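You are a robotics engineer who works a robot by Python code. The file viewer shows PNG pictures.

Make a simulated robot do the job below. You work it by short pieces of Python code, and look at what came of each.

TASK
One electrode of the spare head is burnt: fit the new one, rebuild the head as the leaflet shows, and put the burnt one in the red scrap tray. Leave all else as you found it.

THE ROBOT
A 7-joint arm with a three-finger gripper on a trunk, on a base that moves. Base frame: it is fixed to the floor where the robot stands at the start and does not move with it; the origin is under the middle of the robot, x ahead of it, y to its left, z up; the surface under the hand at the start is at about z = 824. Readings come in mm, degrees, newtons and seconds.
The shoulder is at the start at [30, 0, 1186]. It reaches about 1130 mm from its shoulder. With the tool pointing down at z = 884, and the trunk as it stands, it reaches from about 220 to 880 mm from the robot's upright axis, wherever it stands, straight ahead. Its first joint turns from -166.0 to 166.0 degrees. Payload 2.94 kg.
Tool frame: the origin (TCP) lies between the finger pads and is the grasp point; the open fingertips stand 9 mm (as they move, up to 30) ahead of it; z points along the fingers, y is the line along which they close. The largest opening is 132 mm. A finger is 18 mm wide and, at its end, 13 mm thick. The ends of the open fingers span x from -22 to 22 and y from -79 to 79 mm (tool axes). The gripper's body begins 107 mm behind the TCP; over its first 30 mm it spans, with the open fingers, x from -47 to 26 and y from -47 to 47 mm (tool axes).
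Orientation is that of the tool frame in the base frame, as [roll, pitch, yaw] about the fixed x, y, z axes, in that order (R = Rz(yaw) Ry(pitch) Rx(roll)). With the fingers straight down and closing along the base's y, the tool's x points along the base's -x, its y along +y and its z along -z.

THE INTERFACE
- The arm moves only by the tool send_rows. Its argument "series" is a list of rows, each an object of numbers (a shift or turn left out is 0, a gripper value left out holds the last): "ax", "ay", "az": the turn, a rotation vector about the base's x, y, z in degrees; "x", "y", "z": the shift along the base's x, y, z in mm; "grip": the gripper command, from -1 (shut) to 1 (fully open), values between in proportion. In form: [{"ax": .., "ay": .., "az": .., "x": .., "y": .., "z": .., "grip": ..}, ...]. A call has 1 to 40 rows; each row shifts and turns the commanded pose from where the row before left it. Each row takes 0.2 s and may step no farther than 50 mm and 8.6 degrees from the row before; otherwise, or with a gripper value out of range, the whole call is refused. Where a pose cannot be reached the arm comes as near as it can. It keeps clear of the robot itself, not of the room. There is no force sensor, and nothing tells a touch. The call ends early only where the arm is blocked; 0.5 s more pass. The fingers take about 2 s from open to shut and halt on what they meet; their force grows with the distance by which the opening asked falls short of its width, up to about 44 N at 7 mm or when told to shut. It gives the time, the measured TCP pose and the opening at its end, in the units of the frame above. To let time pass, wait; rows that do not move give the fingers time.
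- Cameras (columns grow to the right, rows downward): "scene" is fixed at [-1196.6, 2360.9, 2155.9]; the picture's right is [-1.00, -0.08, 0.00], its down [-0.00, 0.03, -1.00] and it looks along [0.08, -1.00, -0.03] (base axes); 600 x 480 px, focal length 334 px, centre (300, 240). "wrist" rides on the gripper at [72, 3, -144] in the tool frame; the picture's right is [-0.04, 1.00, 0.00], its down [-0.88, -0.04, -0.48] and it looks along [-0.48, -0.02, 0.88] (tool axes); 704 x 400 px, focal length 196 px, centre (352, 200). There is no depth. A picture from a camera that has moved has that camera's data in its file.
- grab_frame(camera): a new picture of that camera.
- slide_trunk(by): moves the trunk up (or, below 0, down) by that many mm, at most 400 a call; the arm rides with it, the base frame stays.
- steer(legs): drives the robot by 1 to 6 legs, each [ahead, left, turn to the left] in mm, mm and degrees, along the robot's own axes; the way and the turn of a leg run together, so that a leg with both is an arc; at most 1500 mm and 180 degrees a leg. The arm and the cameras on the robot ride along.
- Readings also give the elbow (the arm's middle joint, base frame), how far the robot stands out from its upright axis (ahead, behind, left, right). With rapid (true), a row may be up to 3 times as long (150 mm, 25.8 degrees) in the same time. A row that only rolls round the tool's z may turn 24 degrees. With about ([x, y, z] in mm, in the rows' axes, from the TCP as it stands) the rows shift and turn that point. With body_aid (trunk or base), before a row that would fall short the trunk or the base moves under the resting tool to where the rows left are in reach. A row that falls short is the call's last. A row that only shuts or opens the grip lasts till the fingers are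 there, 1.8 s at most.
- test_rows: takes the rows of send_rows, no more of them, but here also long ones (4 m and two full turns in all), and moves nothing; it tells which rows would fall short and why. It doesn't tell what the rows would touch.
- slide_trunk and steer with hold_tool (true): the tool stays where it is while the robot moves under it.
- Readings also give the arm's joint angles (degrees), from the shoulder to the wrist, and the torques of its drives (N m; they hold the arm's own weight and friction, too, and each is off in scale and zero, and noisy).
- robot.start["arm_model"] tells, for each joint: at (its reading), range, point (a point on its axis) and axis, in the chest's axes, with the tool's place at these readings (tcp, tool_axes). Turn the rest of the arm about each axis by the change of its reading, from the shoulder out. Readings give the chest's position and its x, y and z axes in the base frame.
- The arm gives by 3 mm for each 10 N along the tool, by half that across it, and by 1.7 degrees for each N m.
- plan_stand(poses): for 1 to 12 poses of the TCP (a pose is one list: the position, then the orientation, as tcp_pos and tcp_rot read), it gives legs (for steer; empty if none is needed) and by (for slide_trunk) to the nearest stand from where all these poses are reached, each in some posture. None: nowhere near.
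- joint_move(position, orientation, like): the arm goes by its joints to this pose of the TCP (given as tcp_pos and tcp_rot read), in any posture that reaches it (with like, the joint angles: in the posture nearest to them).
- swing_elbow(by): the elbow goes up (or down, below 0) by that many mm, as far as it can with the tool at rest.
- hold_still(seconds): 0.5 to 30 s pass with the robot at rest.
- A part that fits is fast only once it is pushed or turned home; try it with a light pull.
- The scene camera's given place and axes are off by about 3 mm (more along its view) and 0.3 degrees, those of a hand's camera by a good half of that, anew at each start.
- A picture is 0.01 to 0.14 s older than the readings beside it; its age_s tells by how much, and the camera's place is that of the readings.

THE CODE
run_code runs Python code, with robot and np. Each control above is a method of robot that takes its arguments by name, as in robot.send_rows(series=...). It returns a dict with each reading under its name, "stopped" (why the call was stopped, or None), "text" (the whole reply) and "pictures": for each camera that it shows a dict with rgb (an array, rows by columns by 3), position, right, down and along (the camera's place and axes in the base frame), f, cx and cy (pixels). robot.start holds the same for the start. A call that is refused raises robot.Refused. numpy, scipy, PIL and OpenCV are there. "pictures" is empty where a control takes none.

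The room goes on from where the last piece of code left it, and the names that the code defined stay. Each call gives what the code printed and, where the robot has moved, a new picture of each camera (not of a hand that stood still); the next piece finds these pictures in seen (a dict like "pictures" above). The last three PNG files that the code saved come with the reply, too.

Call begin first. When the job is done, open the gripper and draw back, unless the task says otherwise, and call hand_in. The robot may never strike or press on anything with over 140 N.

Request:
begin()

```text
The code runs in /workdir/runs/start0.
time: 0.0
tcp_pos: [591.1, 36.5, 1076.2]
tcp_rot: [-179.9, -0.1, -180.0]
grip_width: 132.0
joint angles: [-3.6, 15.8, 14.3, 98.8, 0.0, 50.9, 3.6]
joint torques: [-1.88, -21.64, -31.36, -11.36, 0.03, -0.12, 0.2]
elbow: [238.7, 12.3, 1572.7]
trunk travel left (down, up): [-250.0, 290.0]
robot x, y, heading: [-2.1, -0.7, -0.1]
stands out: [645.0, 270.0, 274.0, 270.0]
chest position: [6.6, 1.2, 1185.2]
chest axes: [[1.0, 0.0, -0.0046], [0.0, 1.0, -0.0012], [0.0046, 0.0012, 1.0]]
at 0 s; pictures: scene, wrist
```

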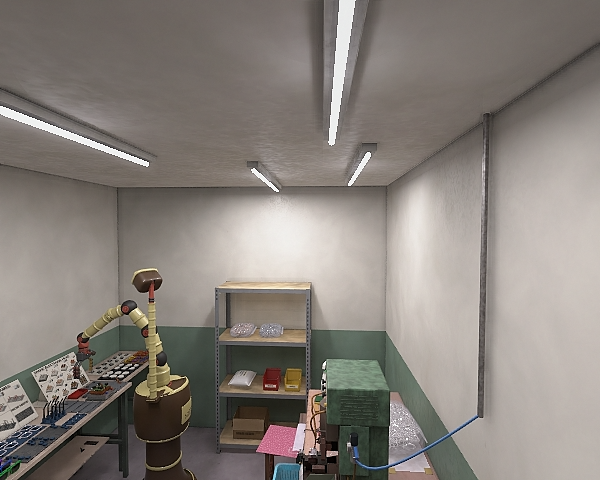

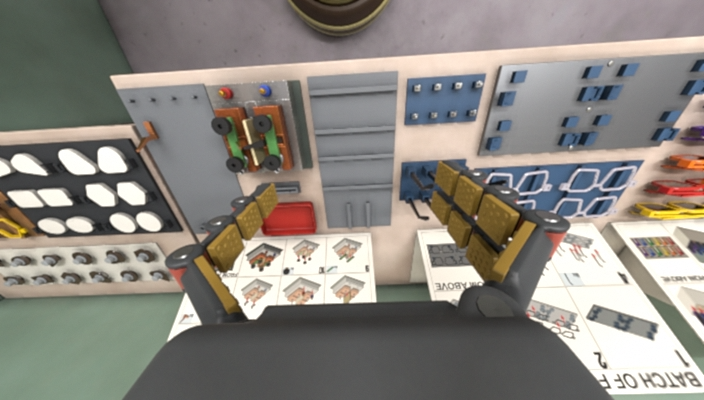

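```python
from PIL import Image
import cv2, json
s=robot.start
print(s.keys())
print(s['text'])
print(s['arm_model'])
for k,v in s['pictures'].items():
    print(k,{a:b for a,b in v.items() if a!='rgb'})
im=Image.fromarray(s['pictures']['wrist']['rgb'])
im.resize((1408,800),Image.LANCZOS).save('a.png')
Image.fromarray(s['pictures']['scene']['rgb']).crop((0,250,240,480)).resize((960,920),Image.LANCZOS).save('b.png')
```

```text
dict_keys(['stopped', 'text', 'time', 'tcp_pos', 'tcp_rot', 'grip_width', 'joint angles', 'joint torques', 'elbow', 'trunk travel left (down, up)', 'robot x, y, heading', 'stands out', 'chest position', 'chest axes', 'pictures', 'arm_model'])
time: 0.0
tcp_pos: [591.1, 36.5, 1076.2]
tcp_rot: [-179.9, -0.1, -180.0]
grip_width: 132.0
joint angles: [-3.6, 15.8, 14.3, 98.8, 0.0, 50.9, 3.6]
joint torques: [-1.88, -21.64, -31.36, -11.36, 0.03, -0.12, 0.2]
elbow: [238.7, 12.3, 1572.7]
trunk travel left (down, up): [-250.0, 290.0]
robot x, y, heading: [-2.1, -0.7, -0.1]
stands out: [645.0, 270.0, 274.0, 270.0]
chest position: [6.6, 1.2, 1185.2]
chest axes: [[1.0, 0.0, -0.0046], [0.0, 1.0, -0.0012], [0.0046, 0.0012, 1.0]]
{'at': [-3.6, 15.81, 14.28, 98.77, -0.01, 50.94, 3.61], 'range': [[-164.0, 164.0], [-84.0, 118.0], [-26.0, 95.0], [2.0, 147.0], [-164.0, 164.0], [-115.0, 115.0], [-172.0, 172.0]], 'point': [[25.4, -1.2, -176.8], [24.5, -1.4, 1.2], [84.4, 2.2, 216.6], [231.4, 11.3, 389.9], [360.3, 19.4, 340.0], [579.2, 33.4, 164.9], [579.8, 33.4, 94.9]], 'axis': [[0.0046, 0.0012, -1.0], [-0.0628, 0.998, 0.0009], [-0.0628, 0.998, 0.0009], [-0.0628, 0.998, 0.0009], [0.78, 0.0497, -0.6238], [-0.0629, 0.998, 0.0008], [0.0081, 0.0013, -1.0]], 'slides': [False, False, False, False, False, False, False], 'tcp': [581.4, 33.7, -103.1], 'tool_axes': [[-1.0, 0.0, -0.0081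], [0.0, 1.0, 0.0013], [0.0081, 0.0013, -1.0]]}
scene {'position': array([-1196.6,  2360.9,  2155.9]), 'right': array([-0.9969, -0.0791,  0.    ]), 'down': array([-0.0027,  0.0344, -0.9994]), 'along': array([ 0.0791, -0.9963, -0.0345]), 'f': 334.0, 'cx': 300.0, 'cy': 240.0, 'age_s': 0.067}
wrist {'position': array([ 518.5,   39. , 1219. ]), 'right': array([ 4.430e-02,  9.991e-01, -8.000e-04]), 'down': array([ 0.8787, -0.0385,  0.4757]), 'along': array([ 0.4752, -0.0218, -0.8796]), 'f': 196.4, 'cx': 352.0, 'cy': 200.0, 'age_s': 0.093}
at 0 s; pictures: a.png, b.png
```

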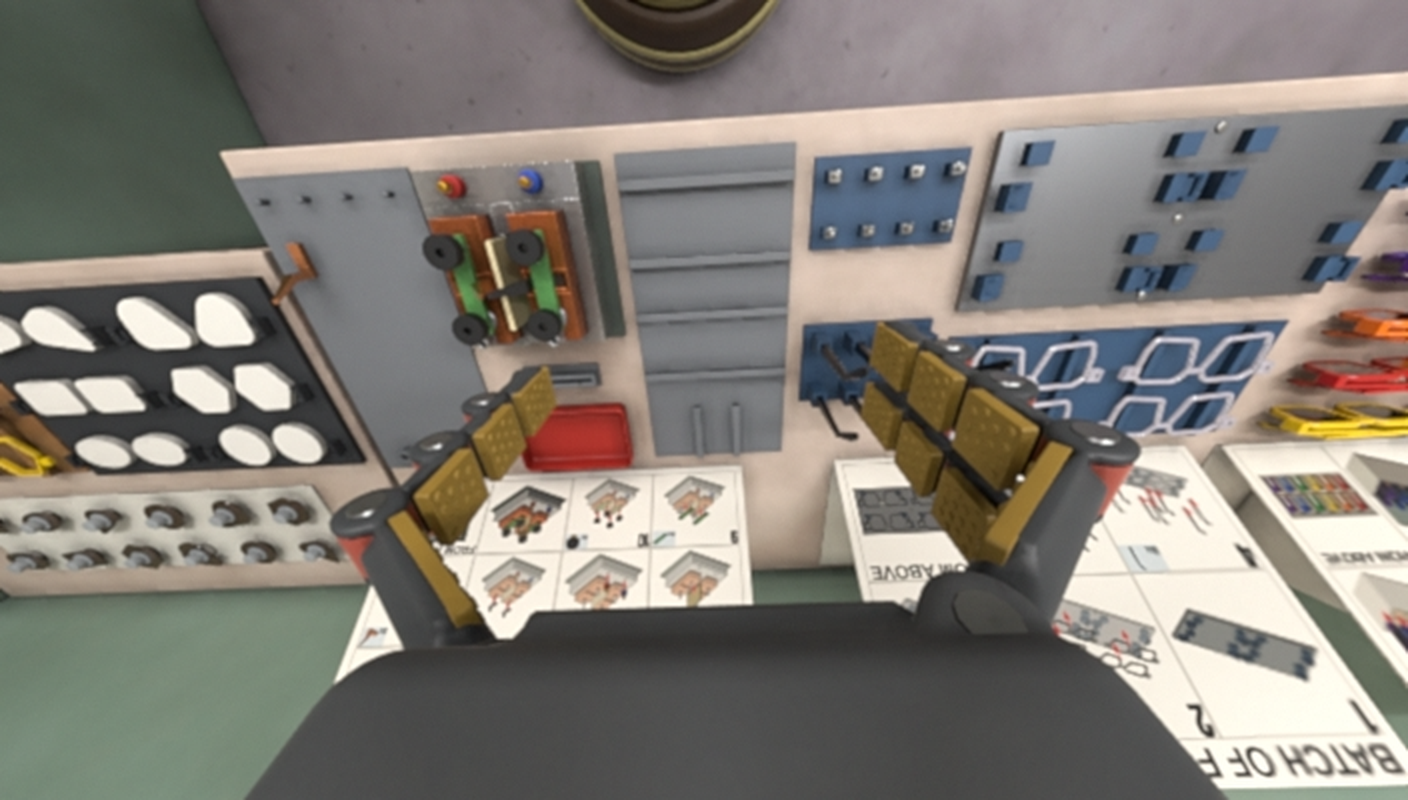

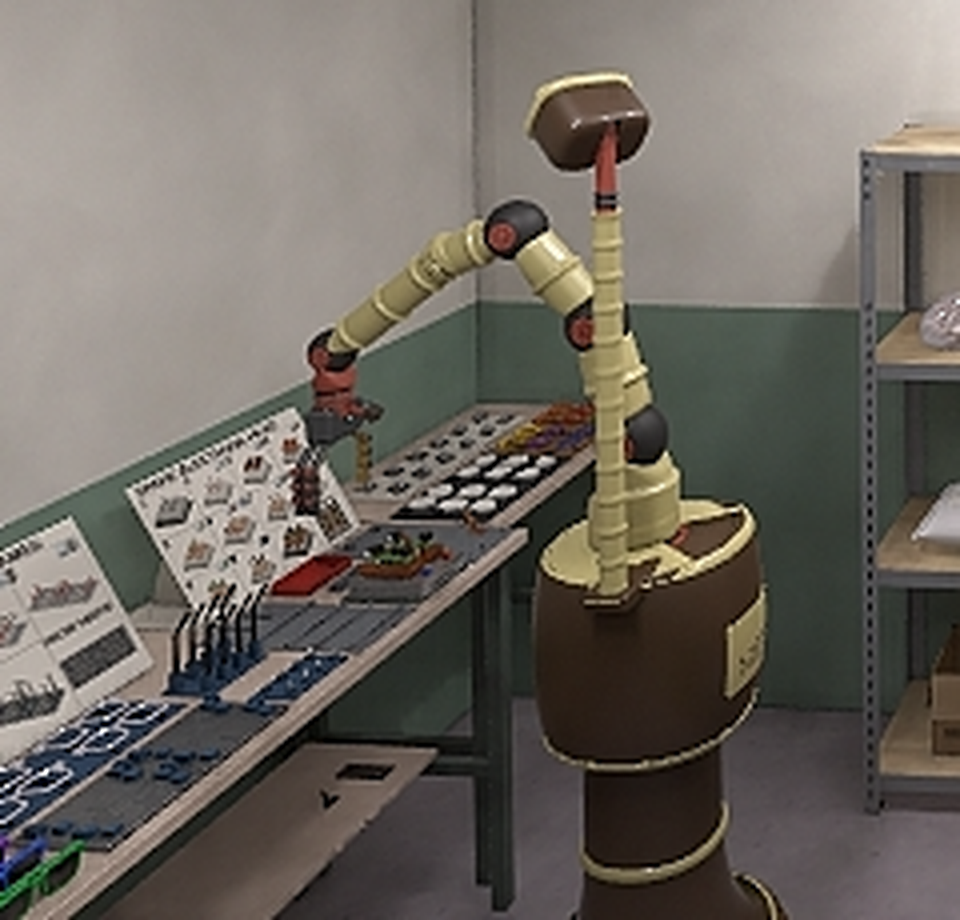

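```python
import time
from scipy.spatial.transform import Rotation as Rot
S={'last':robot.start}
def Rm(rpy): return Rot.from_euler('xyz',rpy,degrees=True).as_matrix()
def rpy(R): return Rot.from_matrix(R).as_euler('xyz',degrees=True)
def cur():
    r=S['last']; return np.array(r['tcp_pos'],float),Rm(r['tcp_rot'])
def upd(r,v=True):
    S['last']=r
    if v: print('t',r['time'],'pos',r['tcp_pos'],'rot',r['tcp_rot'],'w',r['grip_width'],'stop',r['stopped'])
    return r
R0=np.array([[-1,0,0],[0,1,0],[0,0,-1.]])
def Rz(a): return Rot.from_euler('z',a,degrees=True).as_matrix()
def Ry(a): return Rot.from_euler('y',a,degrees=True).as_matrix()
def Rx(a): return Rot.from_euler('x',a,degrees=True).as_matrix()
def mkrows(p0,Ra,p1,Rb,step=40,astep=7):
    d=np.array(p1,float)-p0
    rv=Rot.from_matrix(Rb@Ra.T).as_rotvec(degrees=True)
    n=int(max(1,np.ceil(np.linalg.norm(d)/step),np.ceil(np.linalg.norm(rv)/astep)))
    return [dict(x=d[0]/n,y=d[1]/n,z=d[2]/n,ax=rv[0]/n,ay=rv[1]/n,az=rv[2]/n) for i in range(n)]
def ray(pic,u,v):
    d=pic['along']+pic['right']*(u-pic['cx'])/pic['f']+pic['down']*(v-pic['cy'])/pic['f']
    return pic['position'],d
def onz(pic,u,v,z):
    o,d=ray(pic,u,v); return o+d*(z-o[2])/d[2]
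def proj(pic,P):
    P=np.asarray(P,float)-pic['position']
    z=P@pic['along']
    return np.stack([pic['cx']+pic['f']*(P@pic['right'])/z,pic['cy']+pic['f']*(P@pic['down'])/z],-1)
p=robot.start['pictures']['wrist']
for uv in [(112,77),(400,60),(700,37),(372,233),(262,236),(415,230)]:
    print(uv,onz(p,*uv,824).round())
p0,Ra=cur()
r=robot.test_rows(series=mkrows(p0,Ra,[700,-150,1080],Ry(-40)@R0))
print(r['text'])
```

```text
(112, 77) [ 475. -370.  824.]
(400, 60) [473. 120. 824.]
(700, 37) [464. 590. 824.]
(372, 233) [828.  75. 824.]
(262, 236) [ 826. -204.  824.]
(415, 230) [824. 182. 824.]
every row is in reach
at 0 s; pictures: scene, wrist
```

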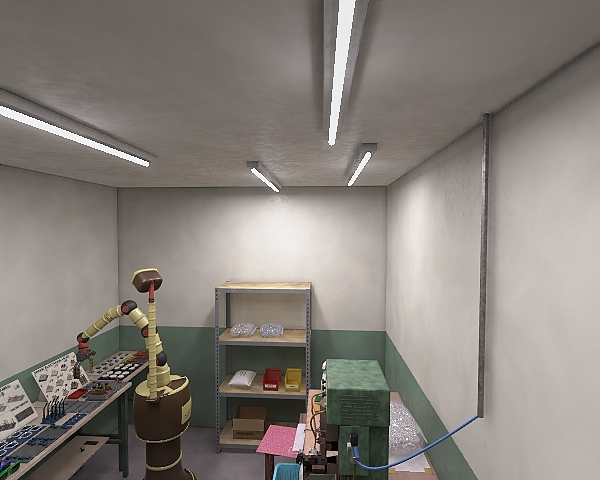

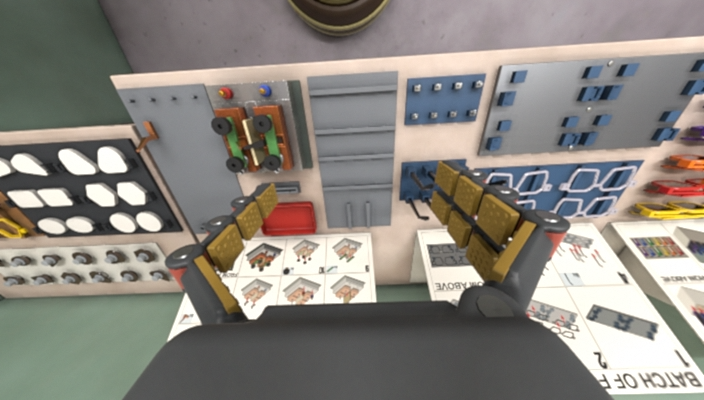

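```python
def send(rows,v=True,**kw):
    r=None
    for i in range(0,len(rows),40):
        r=robot.send_rows(series=rows[i:i+40],**kw); S['last']=r
        if r['stopped']: break
    return upd(r,v)
def go(p1,Rb=None,step=40,astep=7,v=True,grip=None):
    p0,Ra=cur()
    if Rb is None: Rb=Ra
    rows=mkrows(p0,Ra,p1,Rb,step,astep)
    if grip is not None: rows[0]['grip']=grip
    return send(rows,v)
P={}
def snap(name=None,cam='wrist'):
    r=robot.grab_frame(camera=cam); pic=r['pictures'][cam]
    pic['tcp']=np.array(S['last']['tcp_pos']); pic['rot']=S['last']['tcp_rot']
    if name: P[name]=pic
    return pic
def show(pic,fn='a.png',box=None,k=2,flip=False):
    im=Image.fromarray(pic['rgb'])
    if box: im=im.crop(box)
    im=im.resize((int(im.width*k),int(im.height*k)),Image.BICUBIC)
    if flip: im=im.rotate(180)
    im.save(fn)
r=go([690,-140,1080],Ry(-45)@R0)
print(r['text'])
show(snap('l0'),flip=True)
```

```text
t 2.7 pos [688.3, -140.6, 1080.7] rot [-179.9, 45.0, 179.9] w 132.0 stop None
time: 2.7
tcp_pos: [688.3, -140.6, 1080.7]
tcp_rot: [-179.9, 45.0, 179.9]
grip_width: 132.0
joint angles: [16.8, -10.6, 57.4, 85.3, 72.0, 12.4, -83.5]
joint torques: [-1.69, -17.83, -36.97, -12.25, 0.29, -0.18, 0.38]
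elbow: [173.7, -44.2, 1519.8]
joints allow a turn about the tool's z of: [310.0, -120.0]
trunk travel left (down, up): [-250.0, 290.0]
robot x, y, heading: [-2.1, -0.7, -0.1]
stands out: [710.0, 270.0, 272.0, 270.0]
chest position: [4.1, -0.3, 1174.4]
chest axes: [[1.0, 0.0, -0.0037], [0.0, 1.0, 0.0], [0.0037, 0.0, 1.0]]
at 3 s; pictures: scene, wrist, a.png
```

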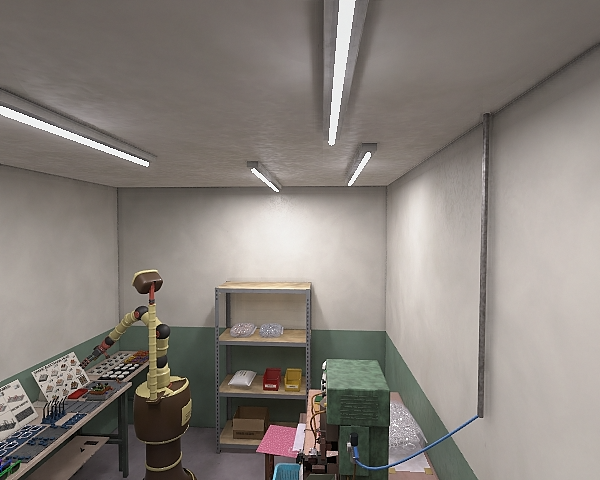

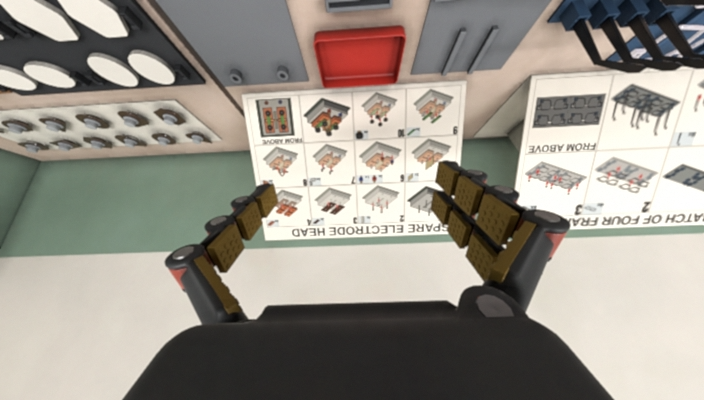

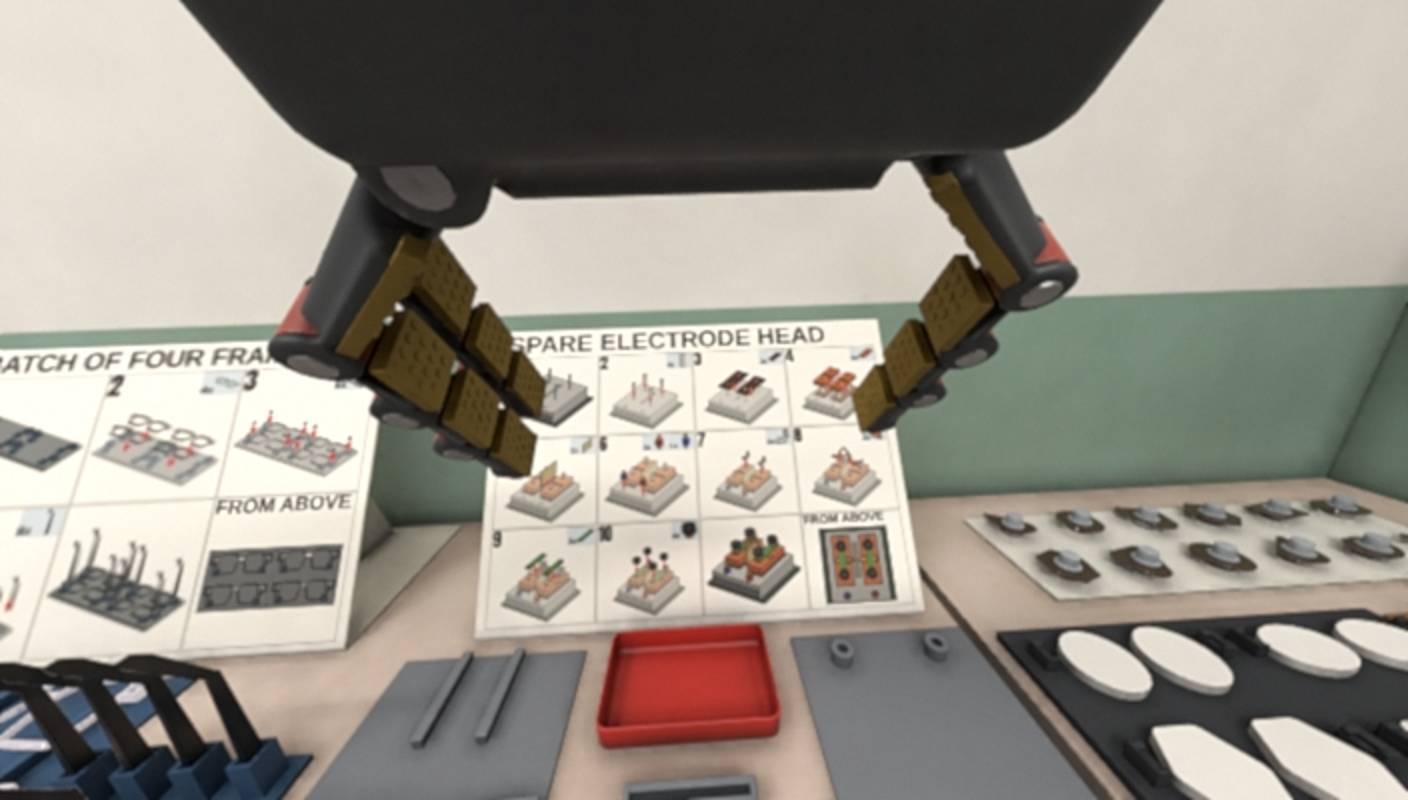

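```python
p=P['l0']
bl=onz(p,466,81.5,824);br=onz(p,242.5,95,824)
print(bl,br)
o,d=ray(p,265,240.5)
e=(br-bl)/np.linalg.norm(br-bl)
t=((br-o)@e)/(d@e); tr=o+t*d
print(tr, np.degrees(np.arctan2(tr[2]-br[2],tr[0]-br[0])),np.linalg.norm(tr-br))
```

```text
[827.14057018  70.83998342 824.        ] [ 831.18969965 -349.01868118  824.        ]
[ 976.51190839 -347.61718947 1085.24818897] 60.914513934658586 298.95003725436356
at 3 s; pictures: none, as the robot has not moved
```

```python
th=np.radians(61); Ls=np.array([np.cos(th),0,np.sin(th)]); Ln=np.array([-np.sin(th),0,np.cos(th)]); L0=np.array([829,0,824.])
def Lp(s,y,h=0): return L0+Ls*s+Ln*h+np.array([0,y,0])
RL=Ry(-55)@R0
p0,Ra=cur()
rows=mkrows(p0,Ra,Lp(240,-140,50),RL)
print(robot.test_rows(series=rows)['text'])
r=go(Lp(240,-140,55),RL); print(r['joint angles'])
show(snap('l1'),flip=True)
```

```text
every row is in reach
t 4.4 pos [898.2, -141.0, 1061.2] rot [179.5, 54.9, 179.8] w 132.0 stop None
[12.5, 15.9, 58.6, 48.8, 79.2, 10.8, -86.1]
at 4 s; pictures: scene, wrist, a.png
```

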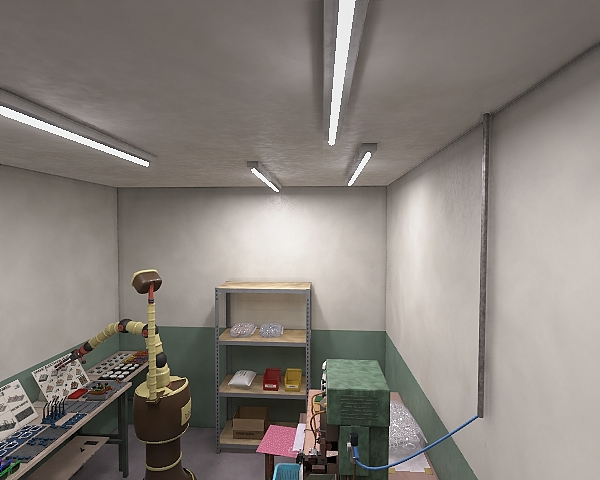

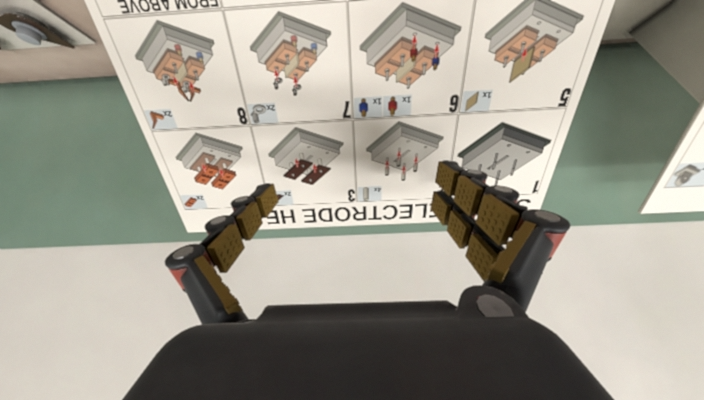

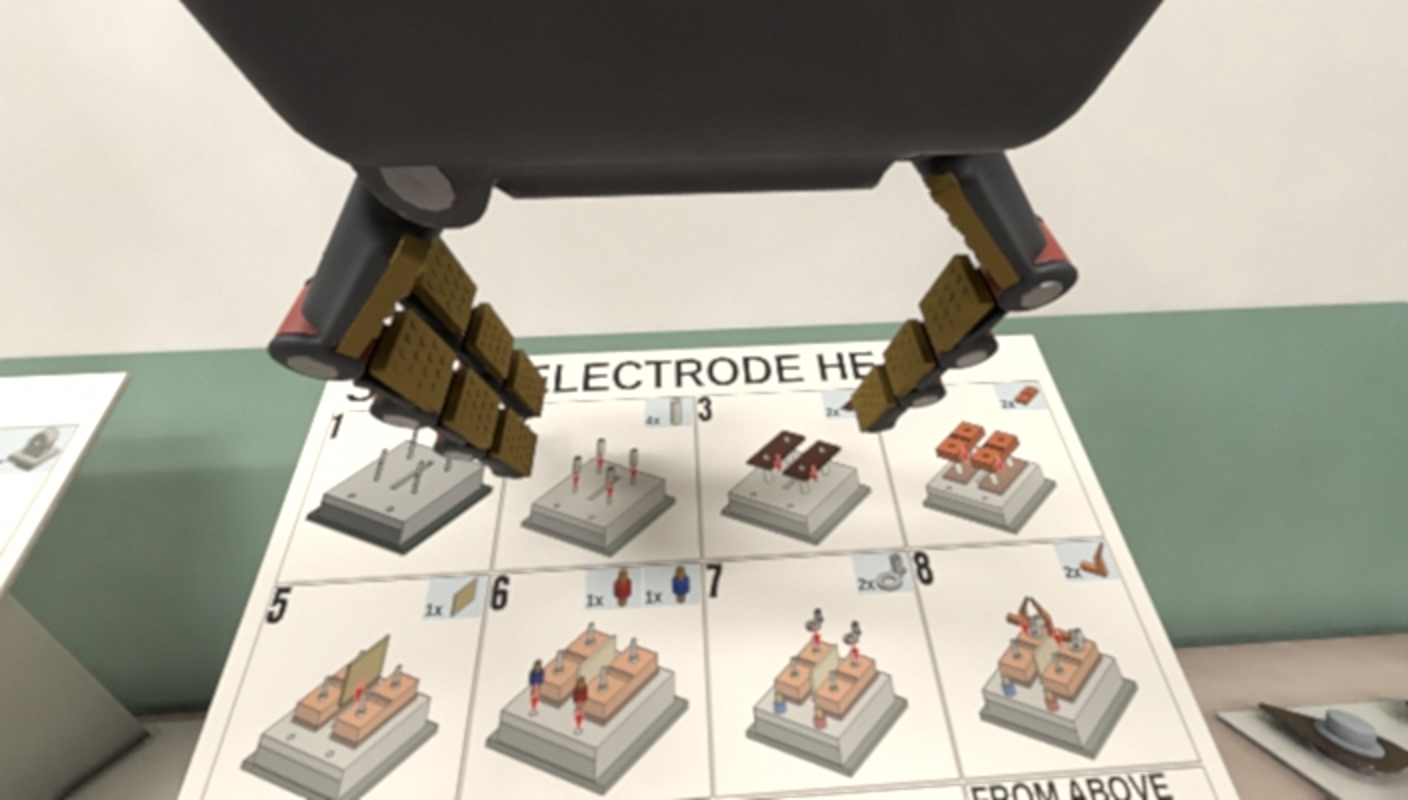

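```python
def rect(pic,s0,s1,y0,y1,k=5):
    ss=np.arange(s1,s0,-1/k); yy=np.arange(y0,y1,-1/k)
    Y,Sg=np.meshgrid(yy,ss)
    X=L0+Sg[...,None]*Ls+Y[...,None]*np.array([0,1,0.])
    uv=proj(pic,X).astype(np.float32)
    return cv2.remap(pic['rgb'],uv[...,0]-.5,uv[...,1]-.5,cv2.INTER_CUBIC)
a=rect(P['l1'],0,310,90,-370,3); b=rect(P['l0'],0,310,90,-370,3)
Image.fromarray((a//2+b//2)).save('a.png')
```

```text
at 4 s; pictures: a.png
```

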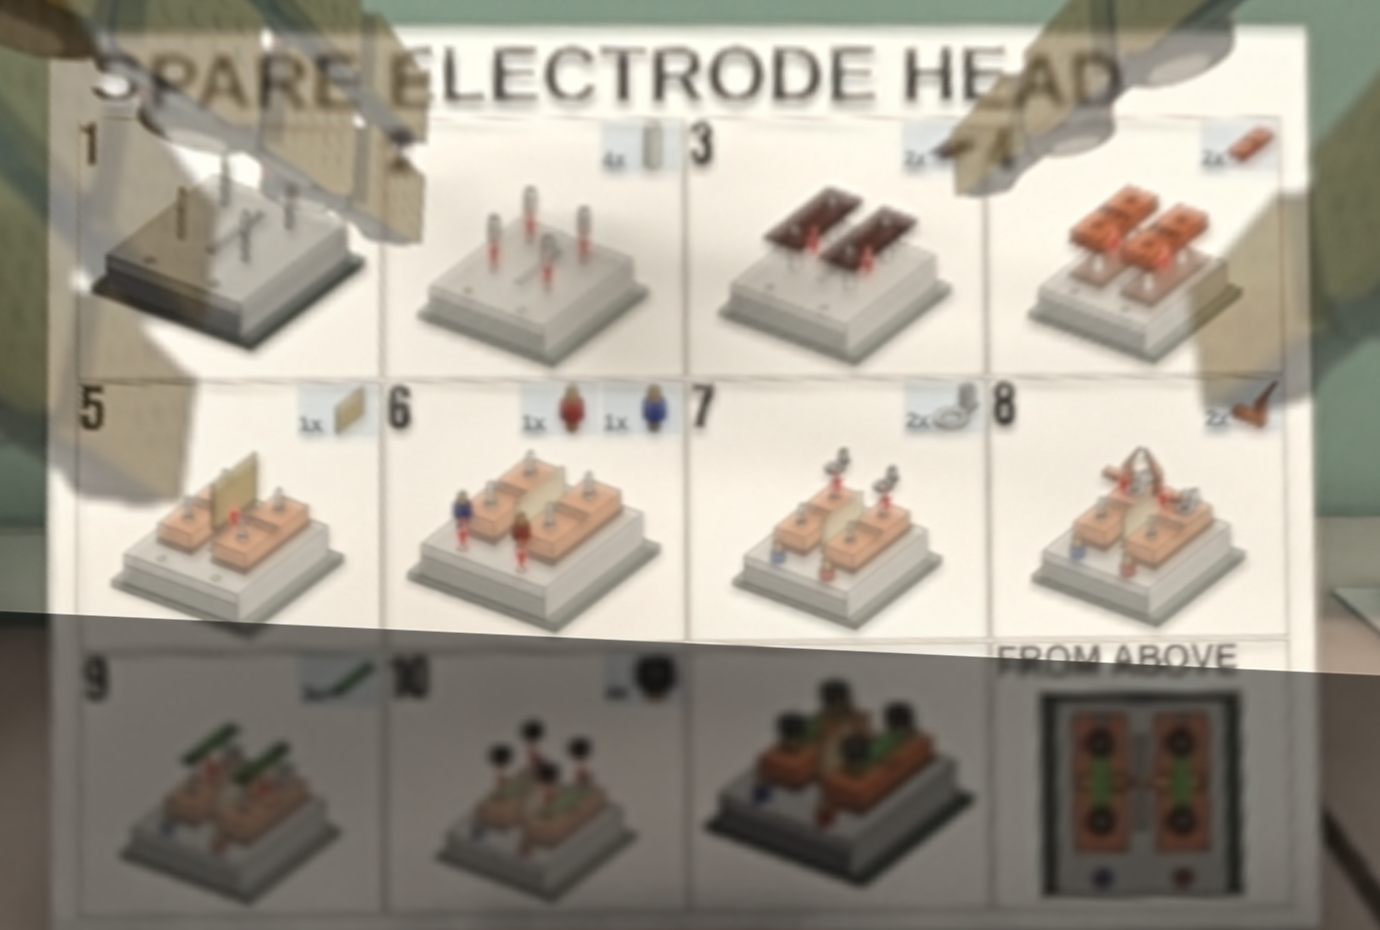

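```python
ys=[13,-87,-187,-287]
for i,y in enumerate(ys):
    go(Lp(205,y,26),RL); snap(f'r2_{i}')
for i,y in list(enumerate(ys))[::-1]:
    go(Lp(130,y,26),RL); snap(f'r3_{i}')
def cell(n,i,s0,s1,k=7): return rect(P[f'{n}_{i}'],s0,s1,ys[i]+53,ys[i]-53,k)
a=[cell('r2',i,95,187) for i in range(4)]
Image.fromarray(np.vstack([np.hstack(a[:2]),np.hstack(a[2:])])).save('a.png')
a=[cell('r3',i,3,97) for i in range(4)]
Image.fromarray(np.vstack([np.hstack(a[:2]),np.hstack(a[2:])])).save('b.png')
```

```text
t 5.9 pos [904.5, 13.6, 1017.2] rot [-179.7, 55.1, -179.6] w 132.0 stop None
t 7.1 pos [906.6, -87.1, 1014.7] rot [-179.9, 55.1, 180.0] w 132.0 stop None
t 8.3 pos [903.1, -185.1, 1017.2] rot [180.0, 55.1, 179.9] w 132.0 stop None
t 9.6 pos [906.7, -287.4, 1013.9] rot [179.8, 54.8, 179.8] w 132.0 stop None
t 10.9 pos [870.4, -287.0, 951.3] rot [-179.8, 55.2, -179.6] w 132.0 stop None
t 12.1 pos [869.8, -188.9, 950.7] rot [-179.8, 54.9, -179.9] w 132.0 stop None
t 13.9 pos [869.0, -86.1, 951.4] rot [180.0, 55.0, 180.0] w 132.0 stop None
t 15.1 pos [867.4, 14.5, 947.2] rot [180.0, 55.0, 180.0] w 132.0 stop None
at 15 s; pictures: scene, wrist, a.png, b.png
```

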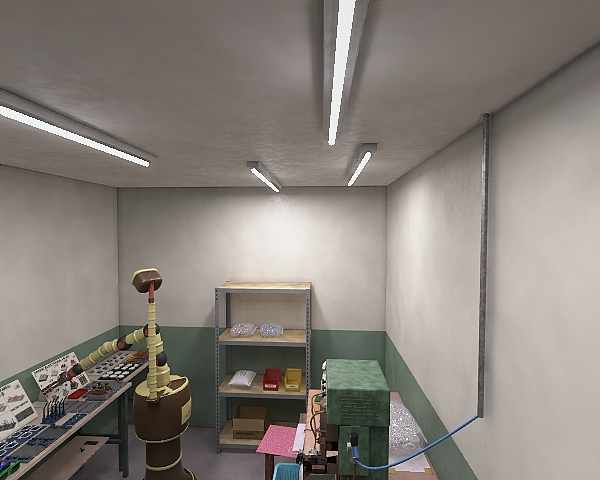

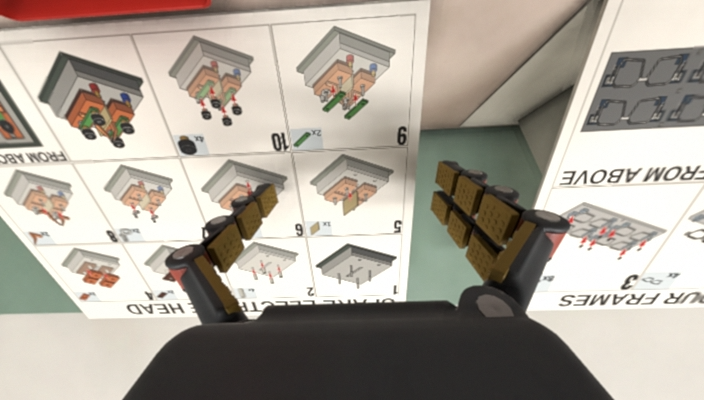

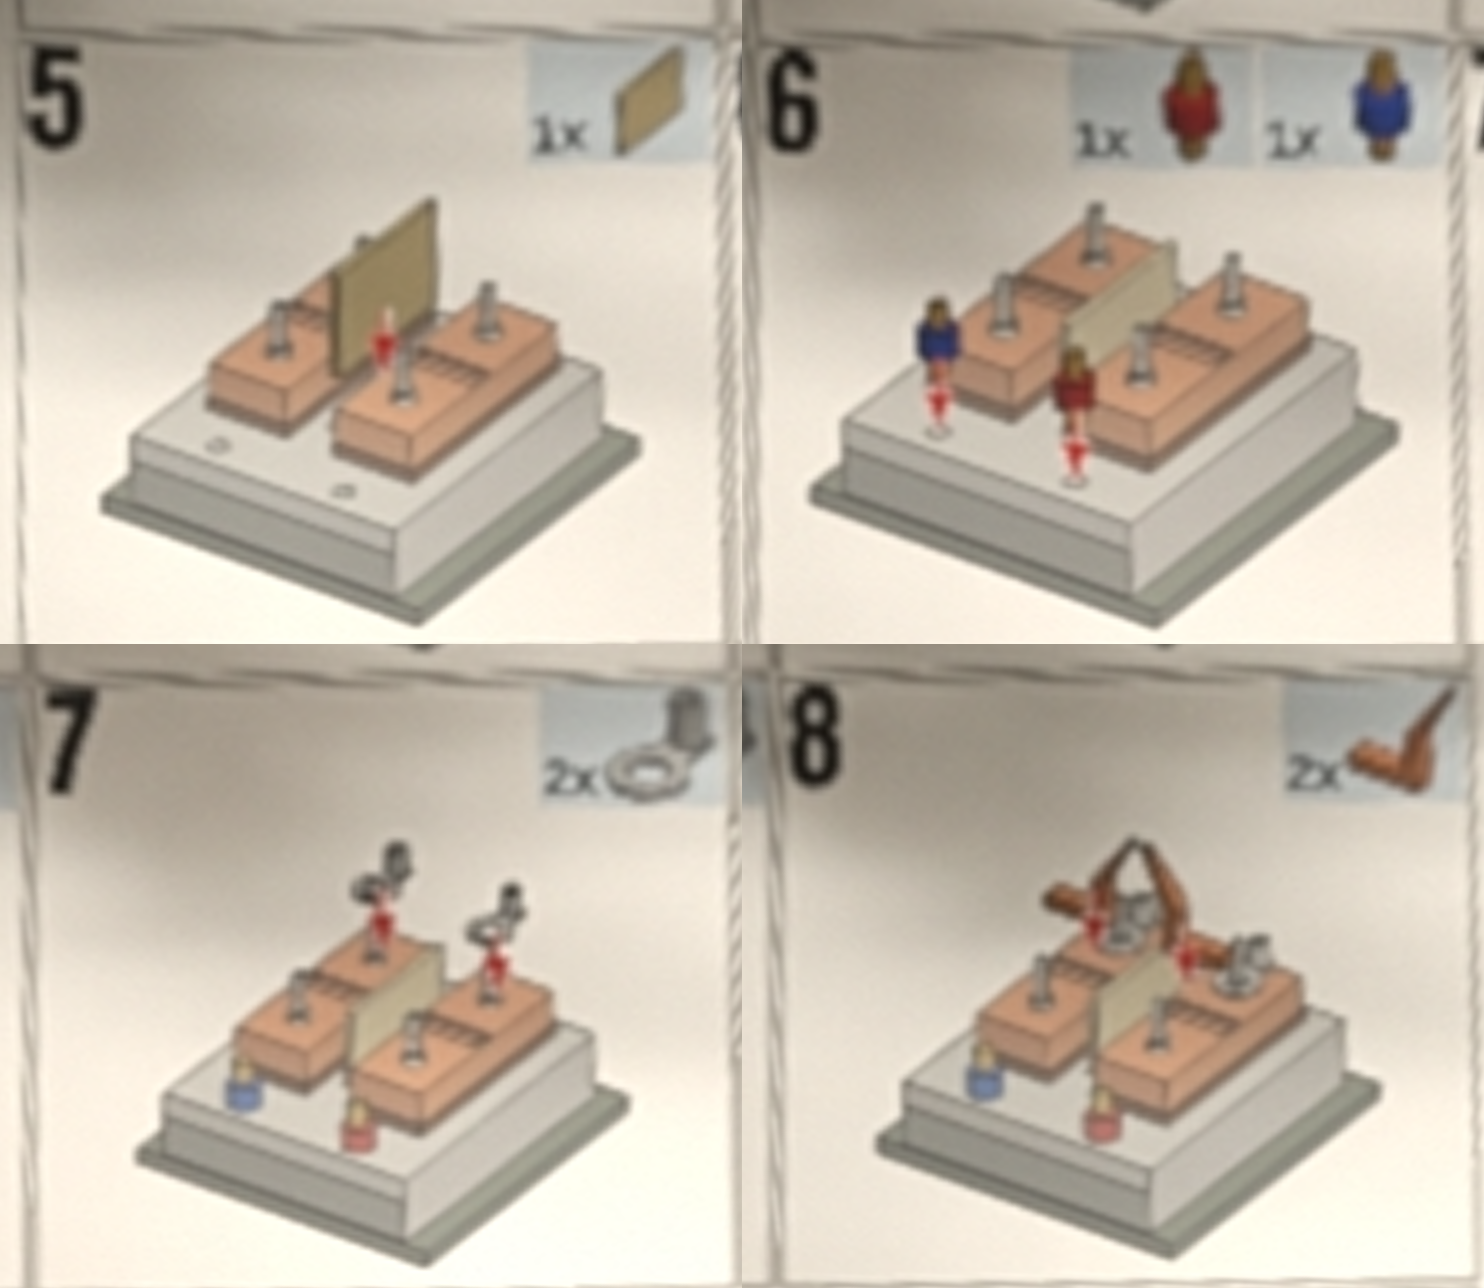

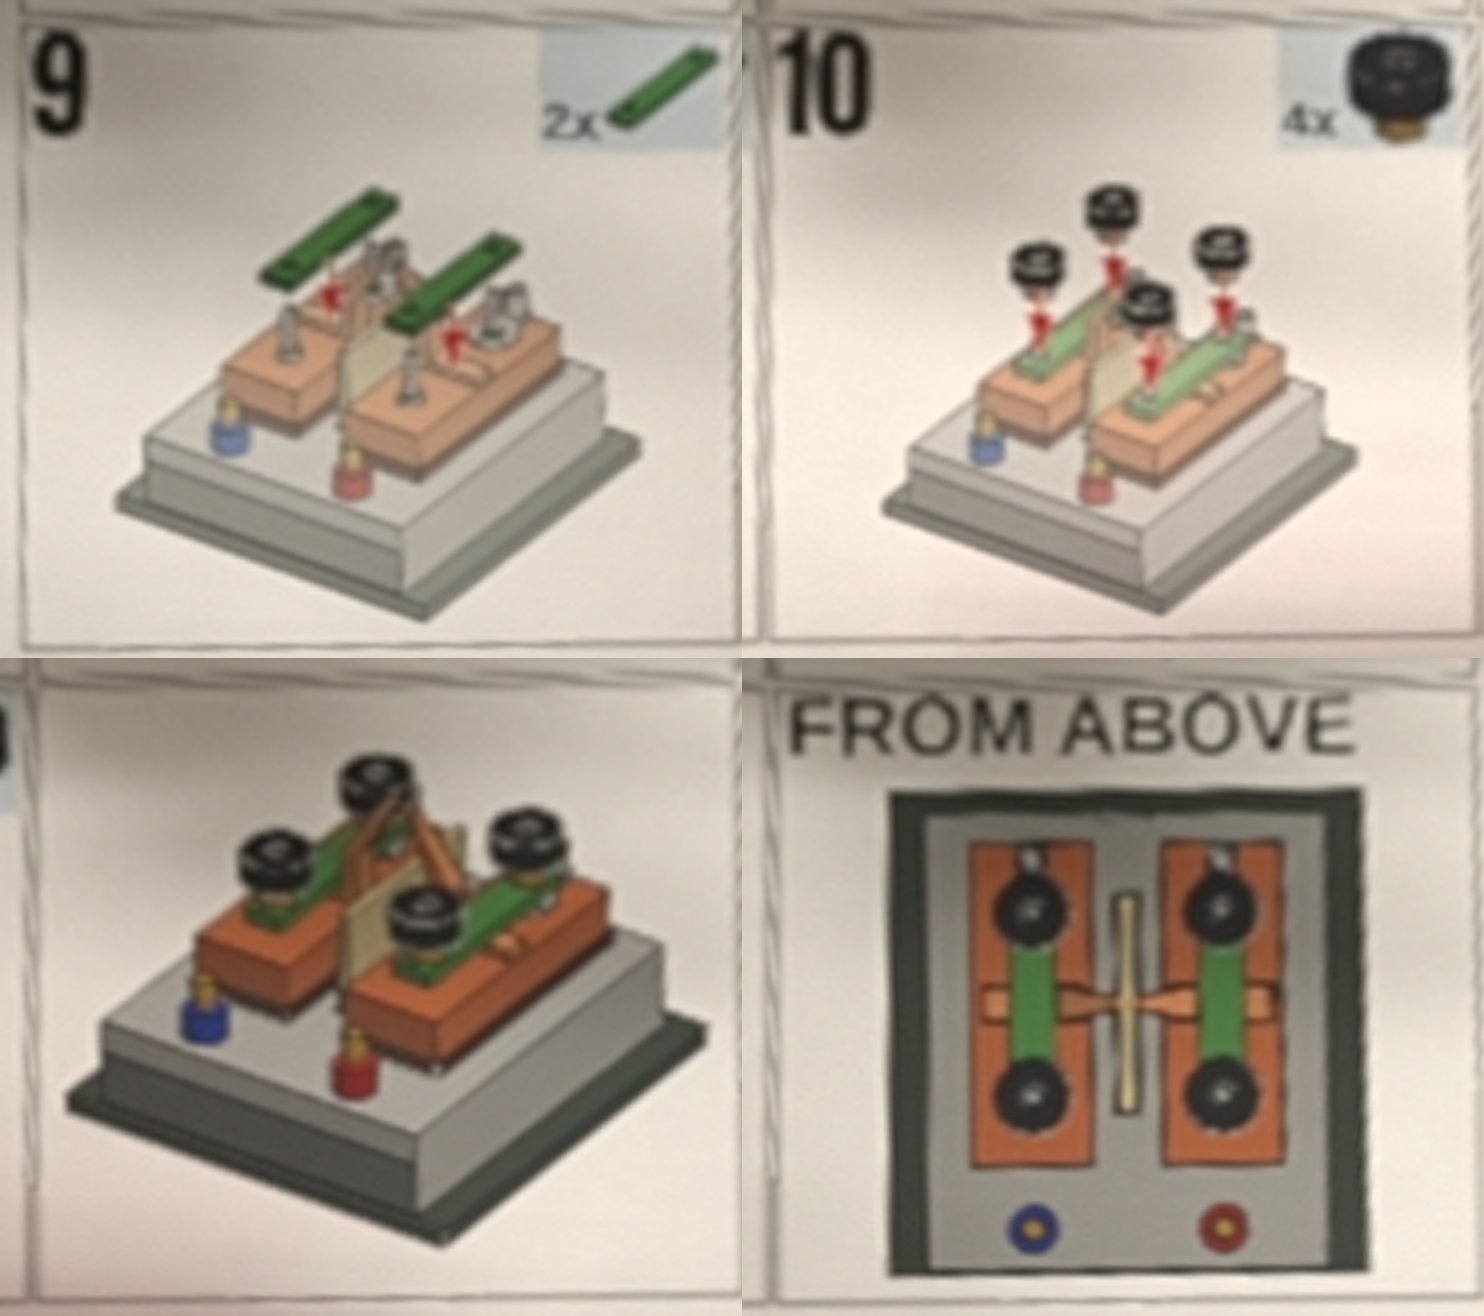

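```python
for i,y in enumerate(ys):
    go(Lp(285,y,35),RL); snap(f'r1_{i}')
a=[cell('r1',i,180,272) for i in range(4)]
Image.fromarray(np.vstack([np.hstack(a[:2]),np.hstack(a[2:])])).save('a.png')
go([760,-200,1100],RL)
go([640,-150,1010],R0)
show(snap('h0'),'b.png',flip=True)
```

```text
t 17.0 pos [938.0, 10.4, 1090.8] rot [179.9, 54.9, -179.9] w 132.0 stop None
t 18.5 pos [935.4, -86.9, 1090.6] rot [179.8, 54.9, 180.0] w 132.0 stop None
t 20.3 pos [937.7, -189.7, 1090.4] rot [179.9, 54.9, 179.7] w 132.0 stop None
t 21.5 pos [937.1, -285.0, 1090.3] rot [179.9, 55.3, 179.7] w 132.0 stop None
t 23.6 pos [758.4, -200.1, 1099.9] rot [-179.7, 55.0, -179.9] w 132.0 stop None
t 26.3 pos [641.6, -150.5, 1008.4] rot [179.8, -0.3, -179.7] w 132.0 stop None
at 26 s; pictures: scene, wrist, a.png, b.png
```

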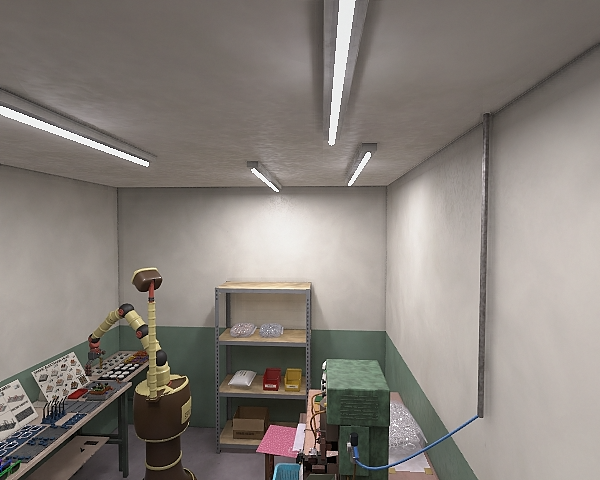

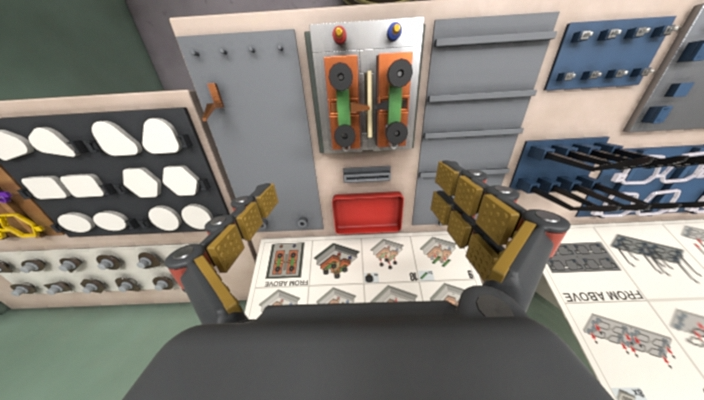

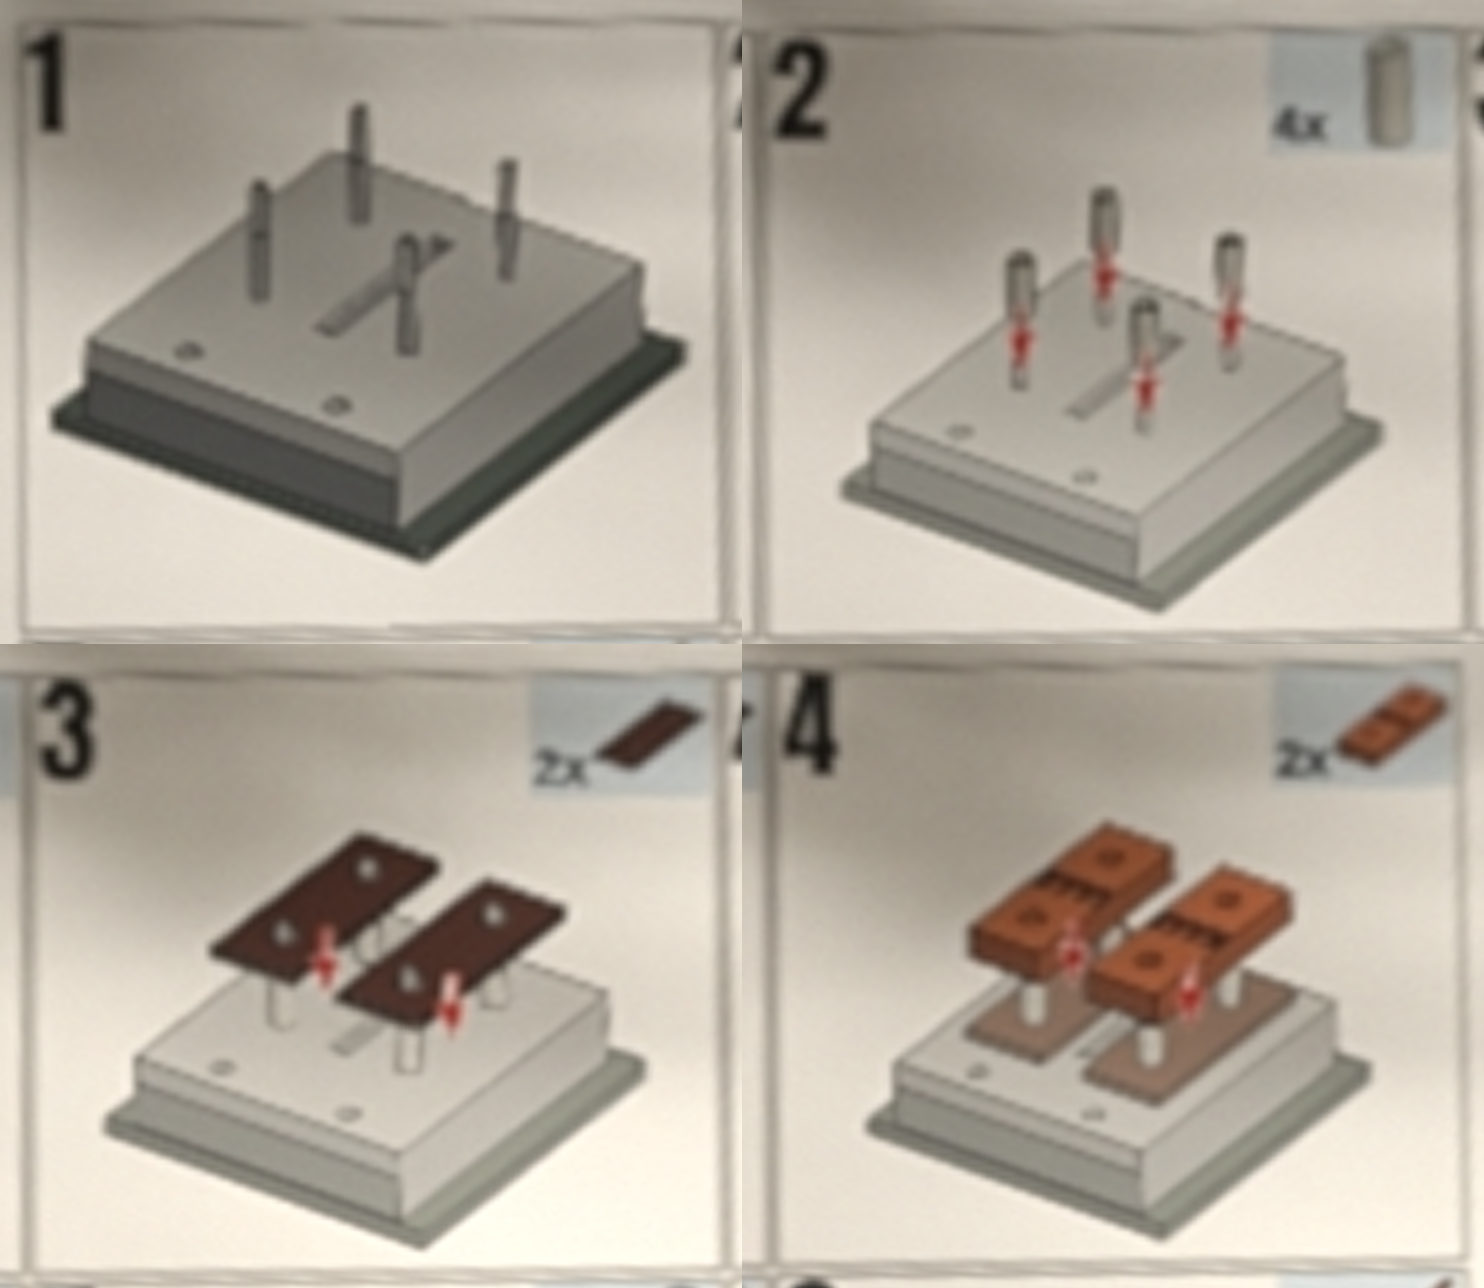

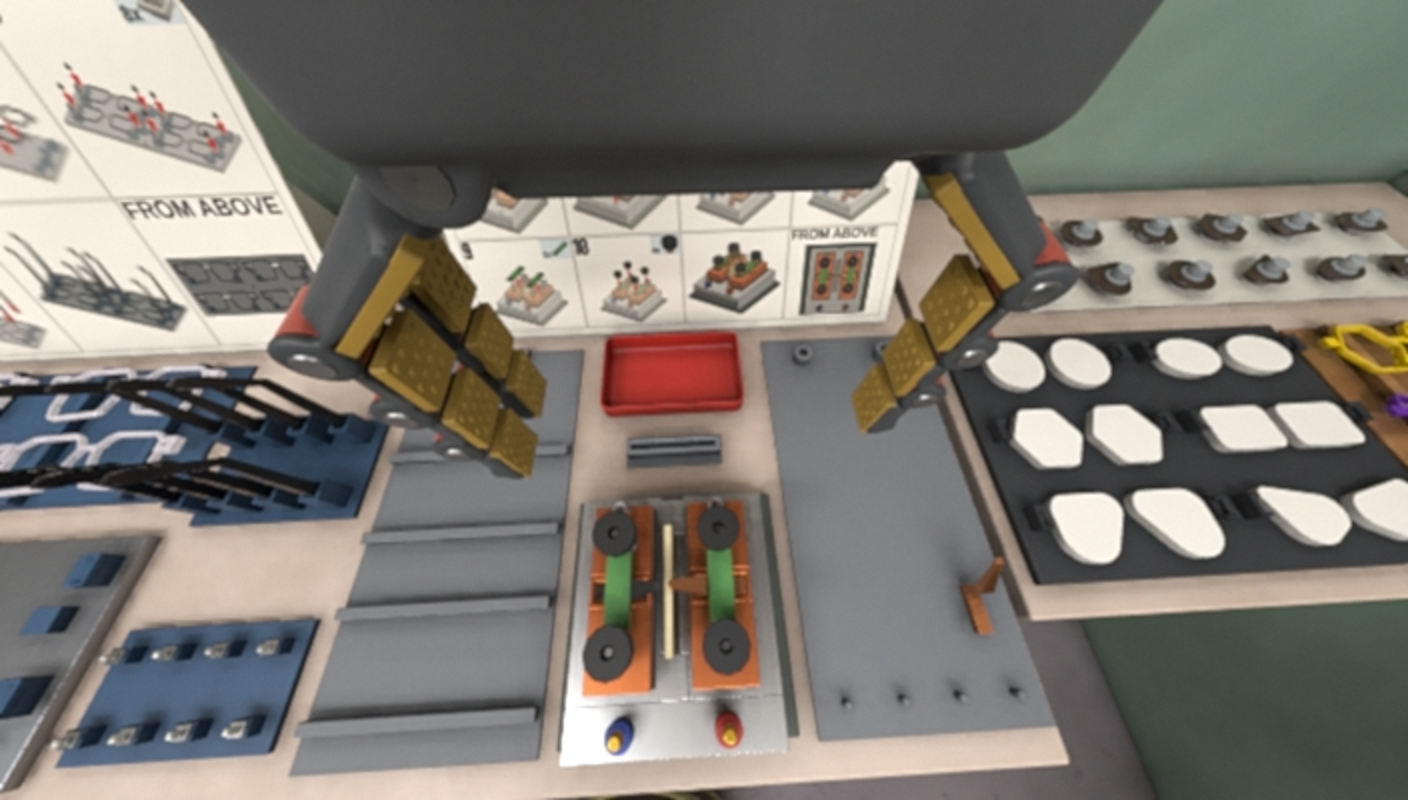

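```python
show(P['h0'],'a.png',box=(290,0,450,200),k=6,flip=True)
go([560,-130,1000],Ry(-20)@R0); show(snap('h1'),'b.png',box=(250,0,450,200),k=6,flip=True)
```

```text
t 27.7 pos [561.7, -127.7, 1003.2] rot [-180.0, 20.4, 179.9] w 132.0 stop None
at 28 s; pictures: scene, wrist, a.png, b.png
```

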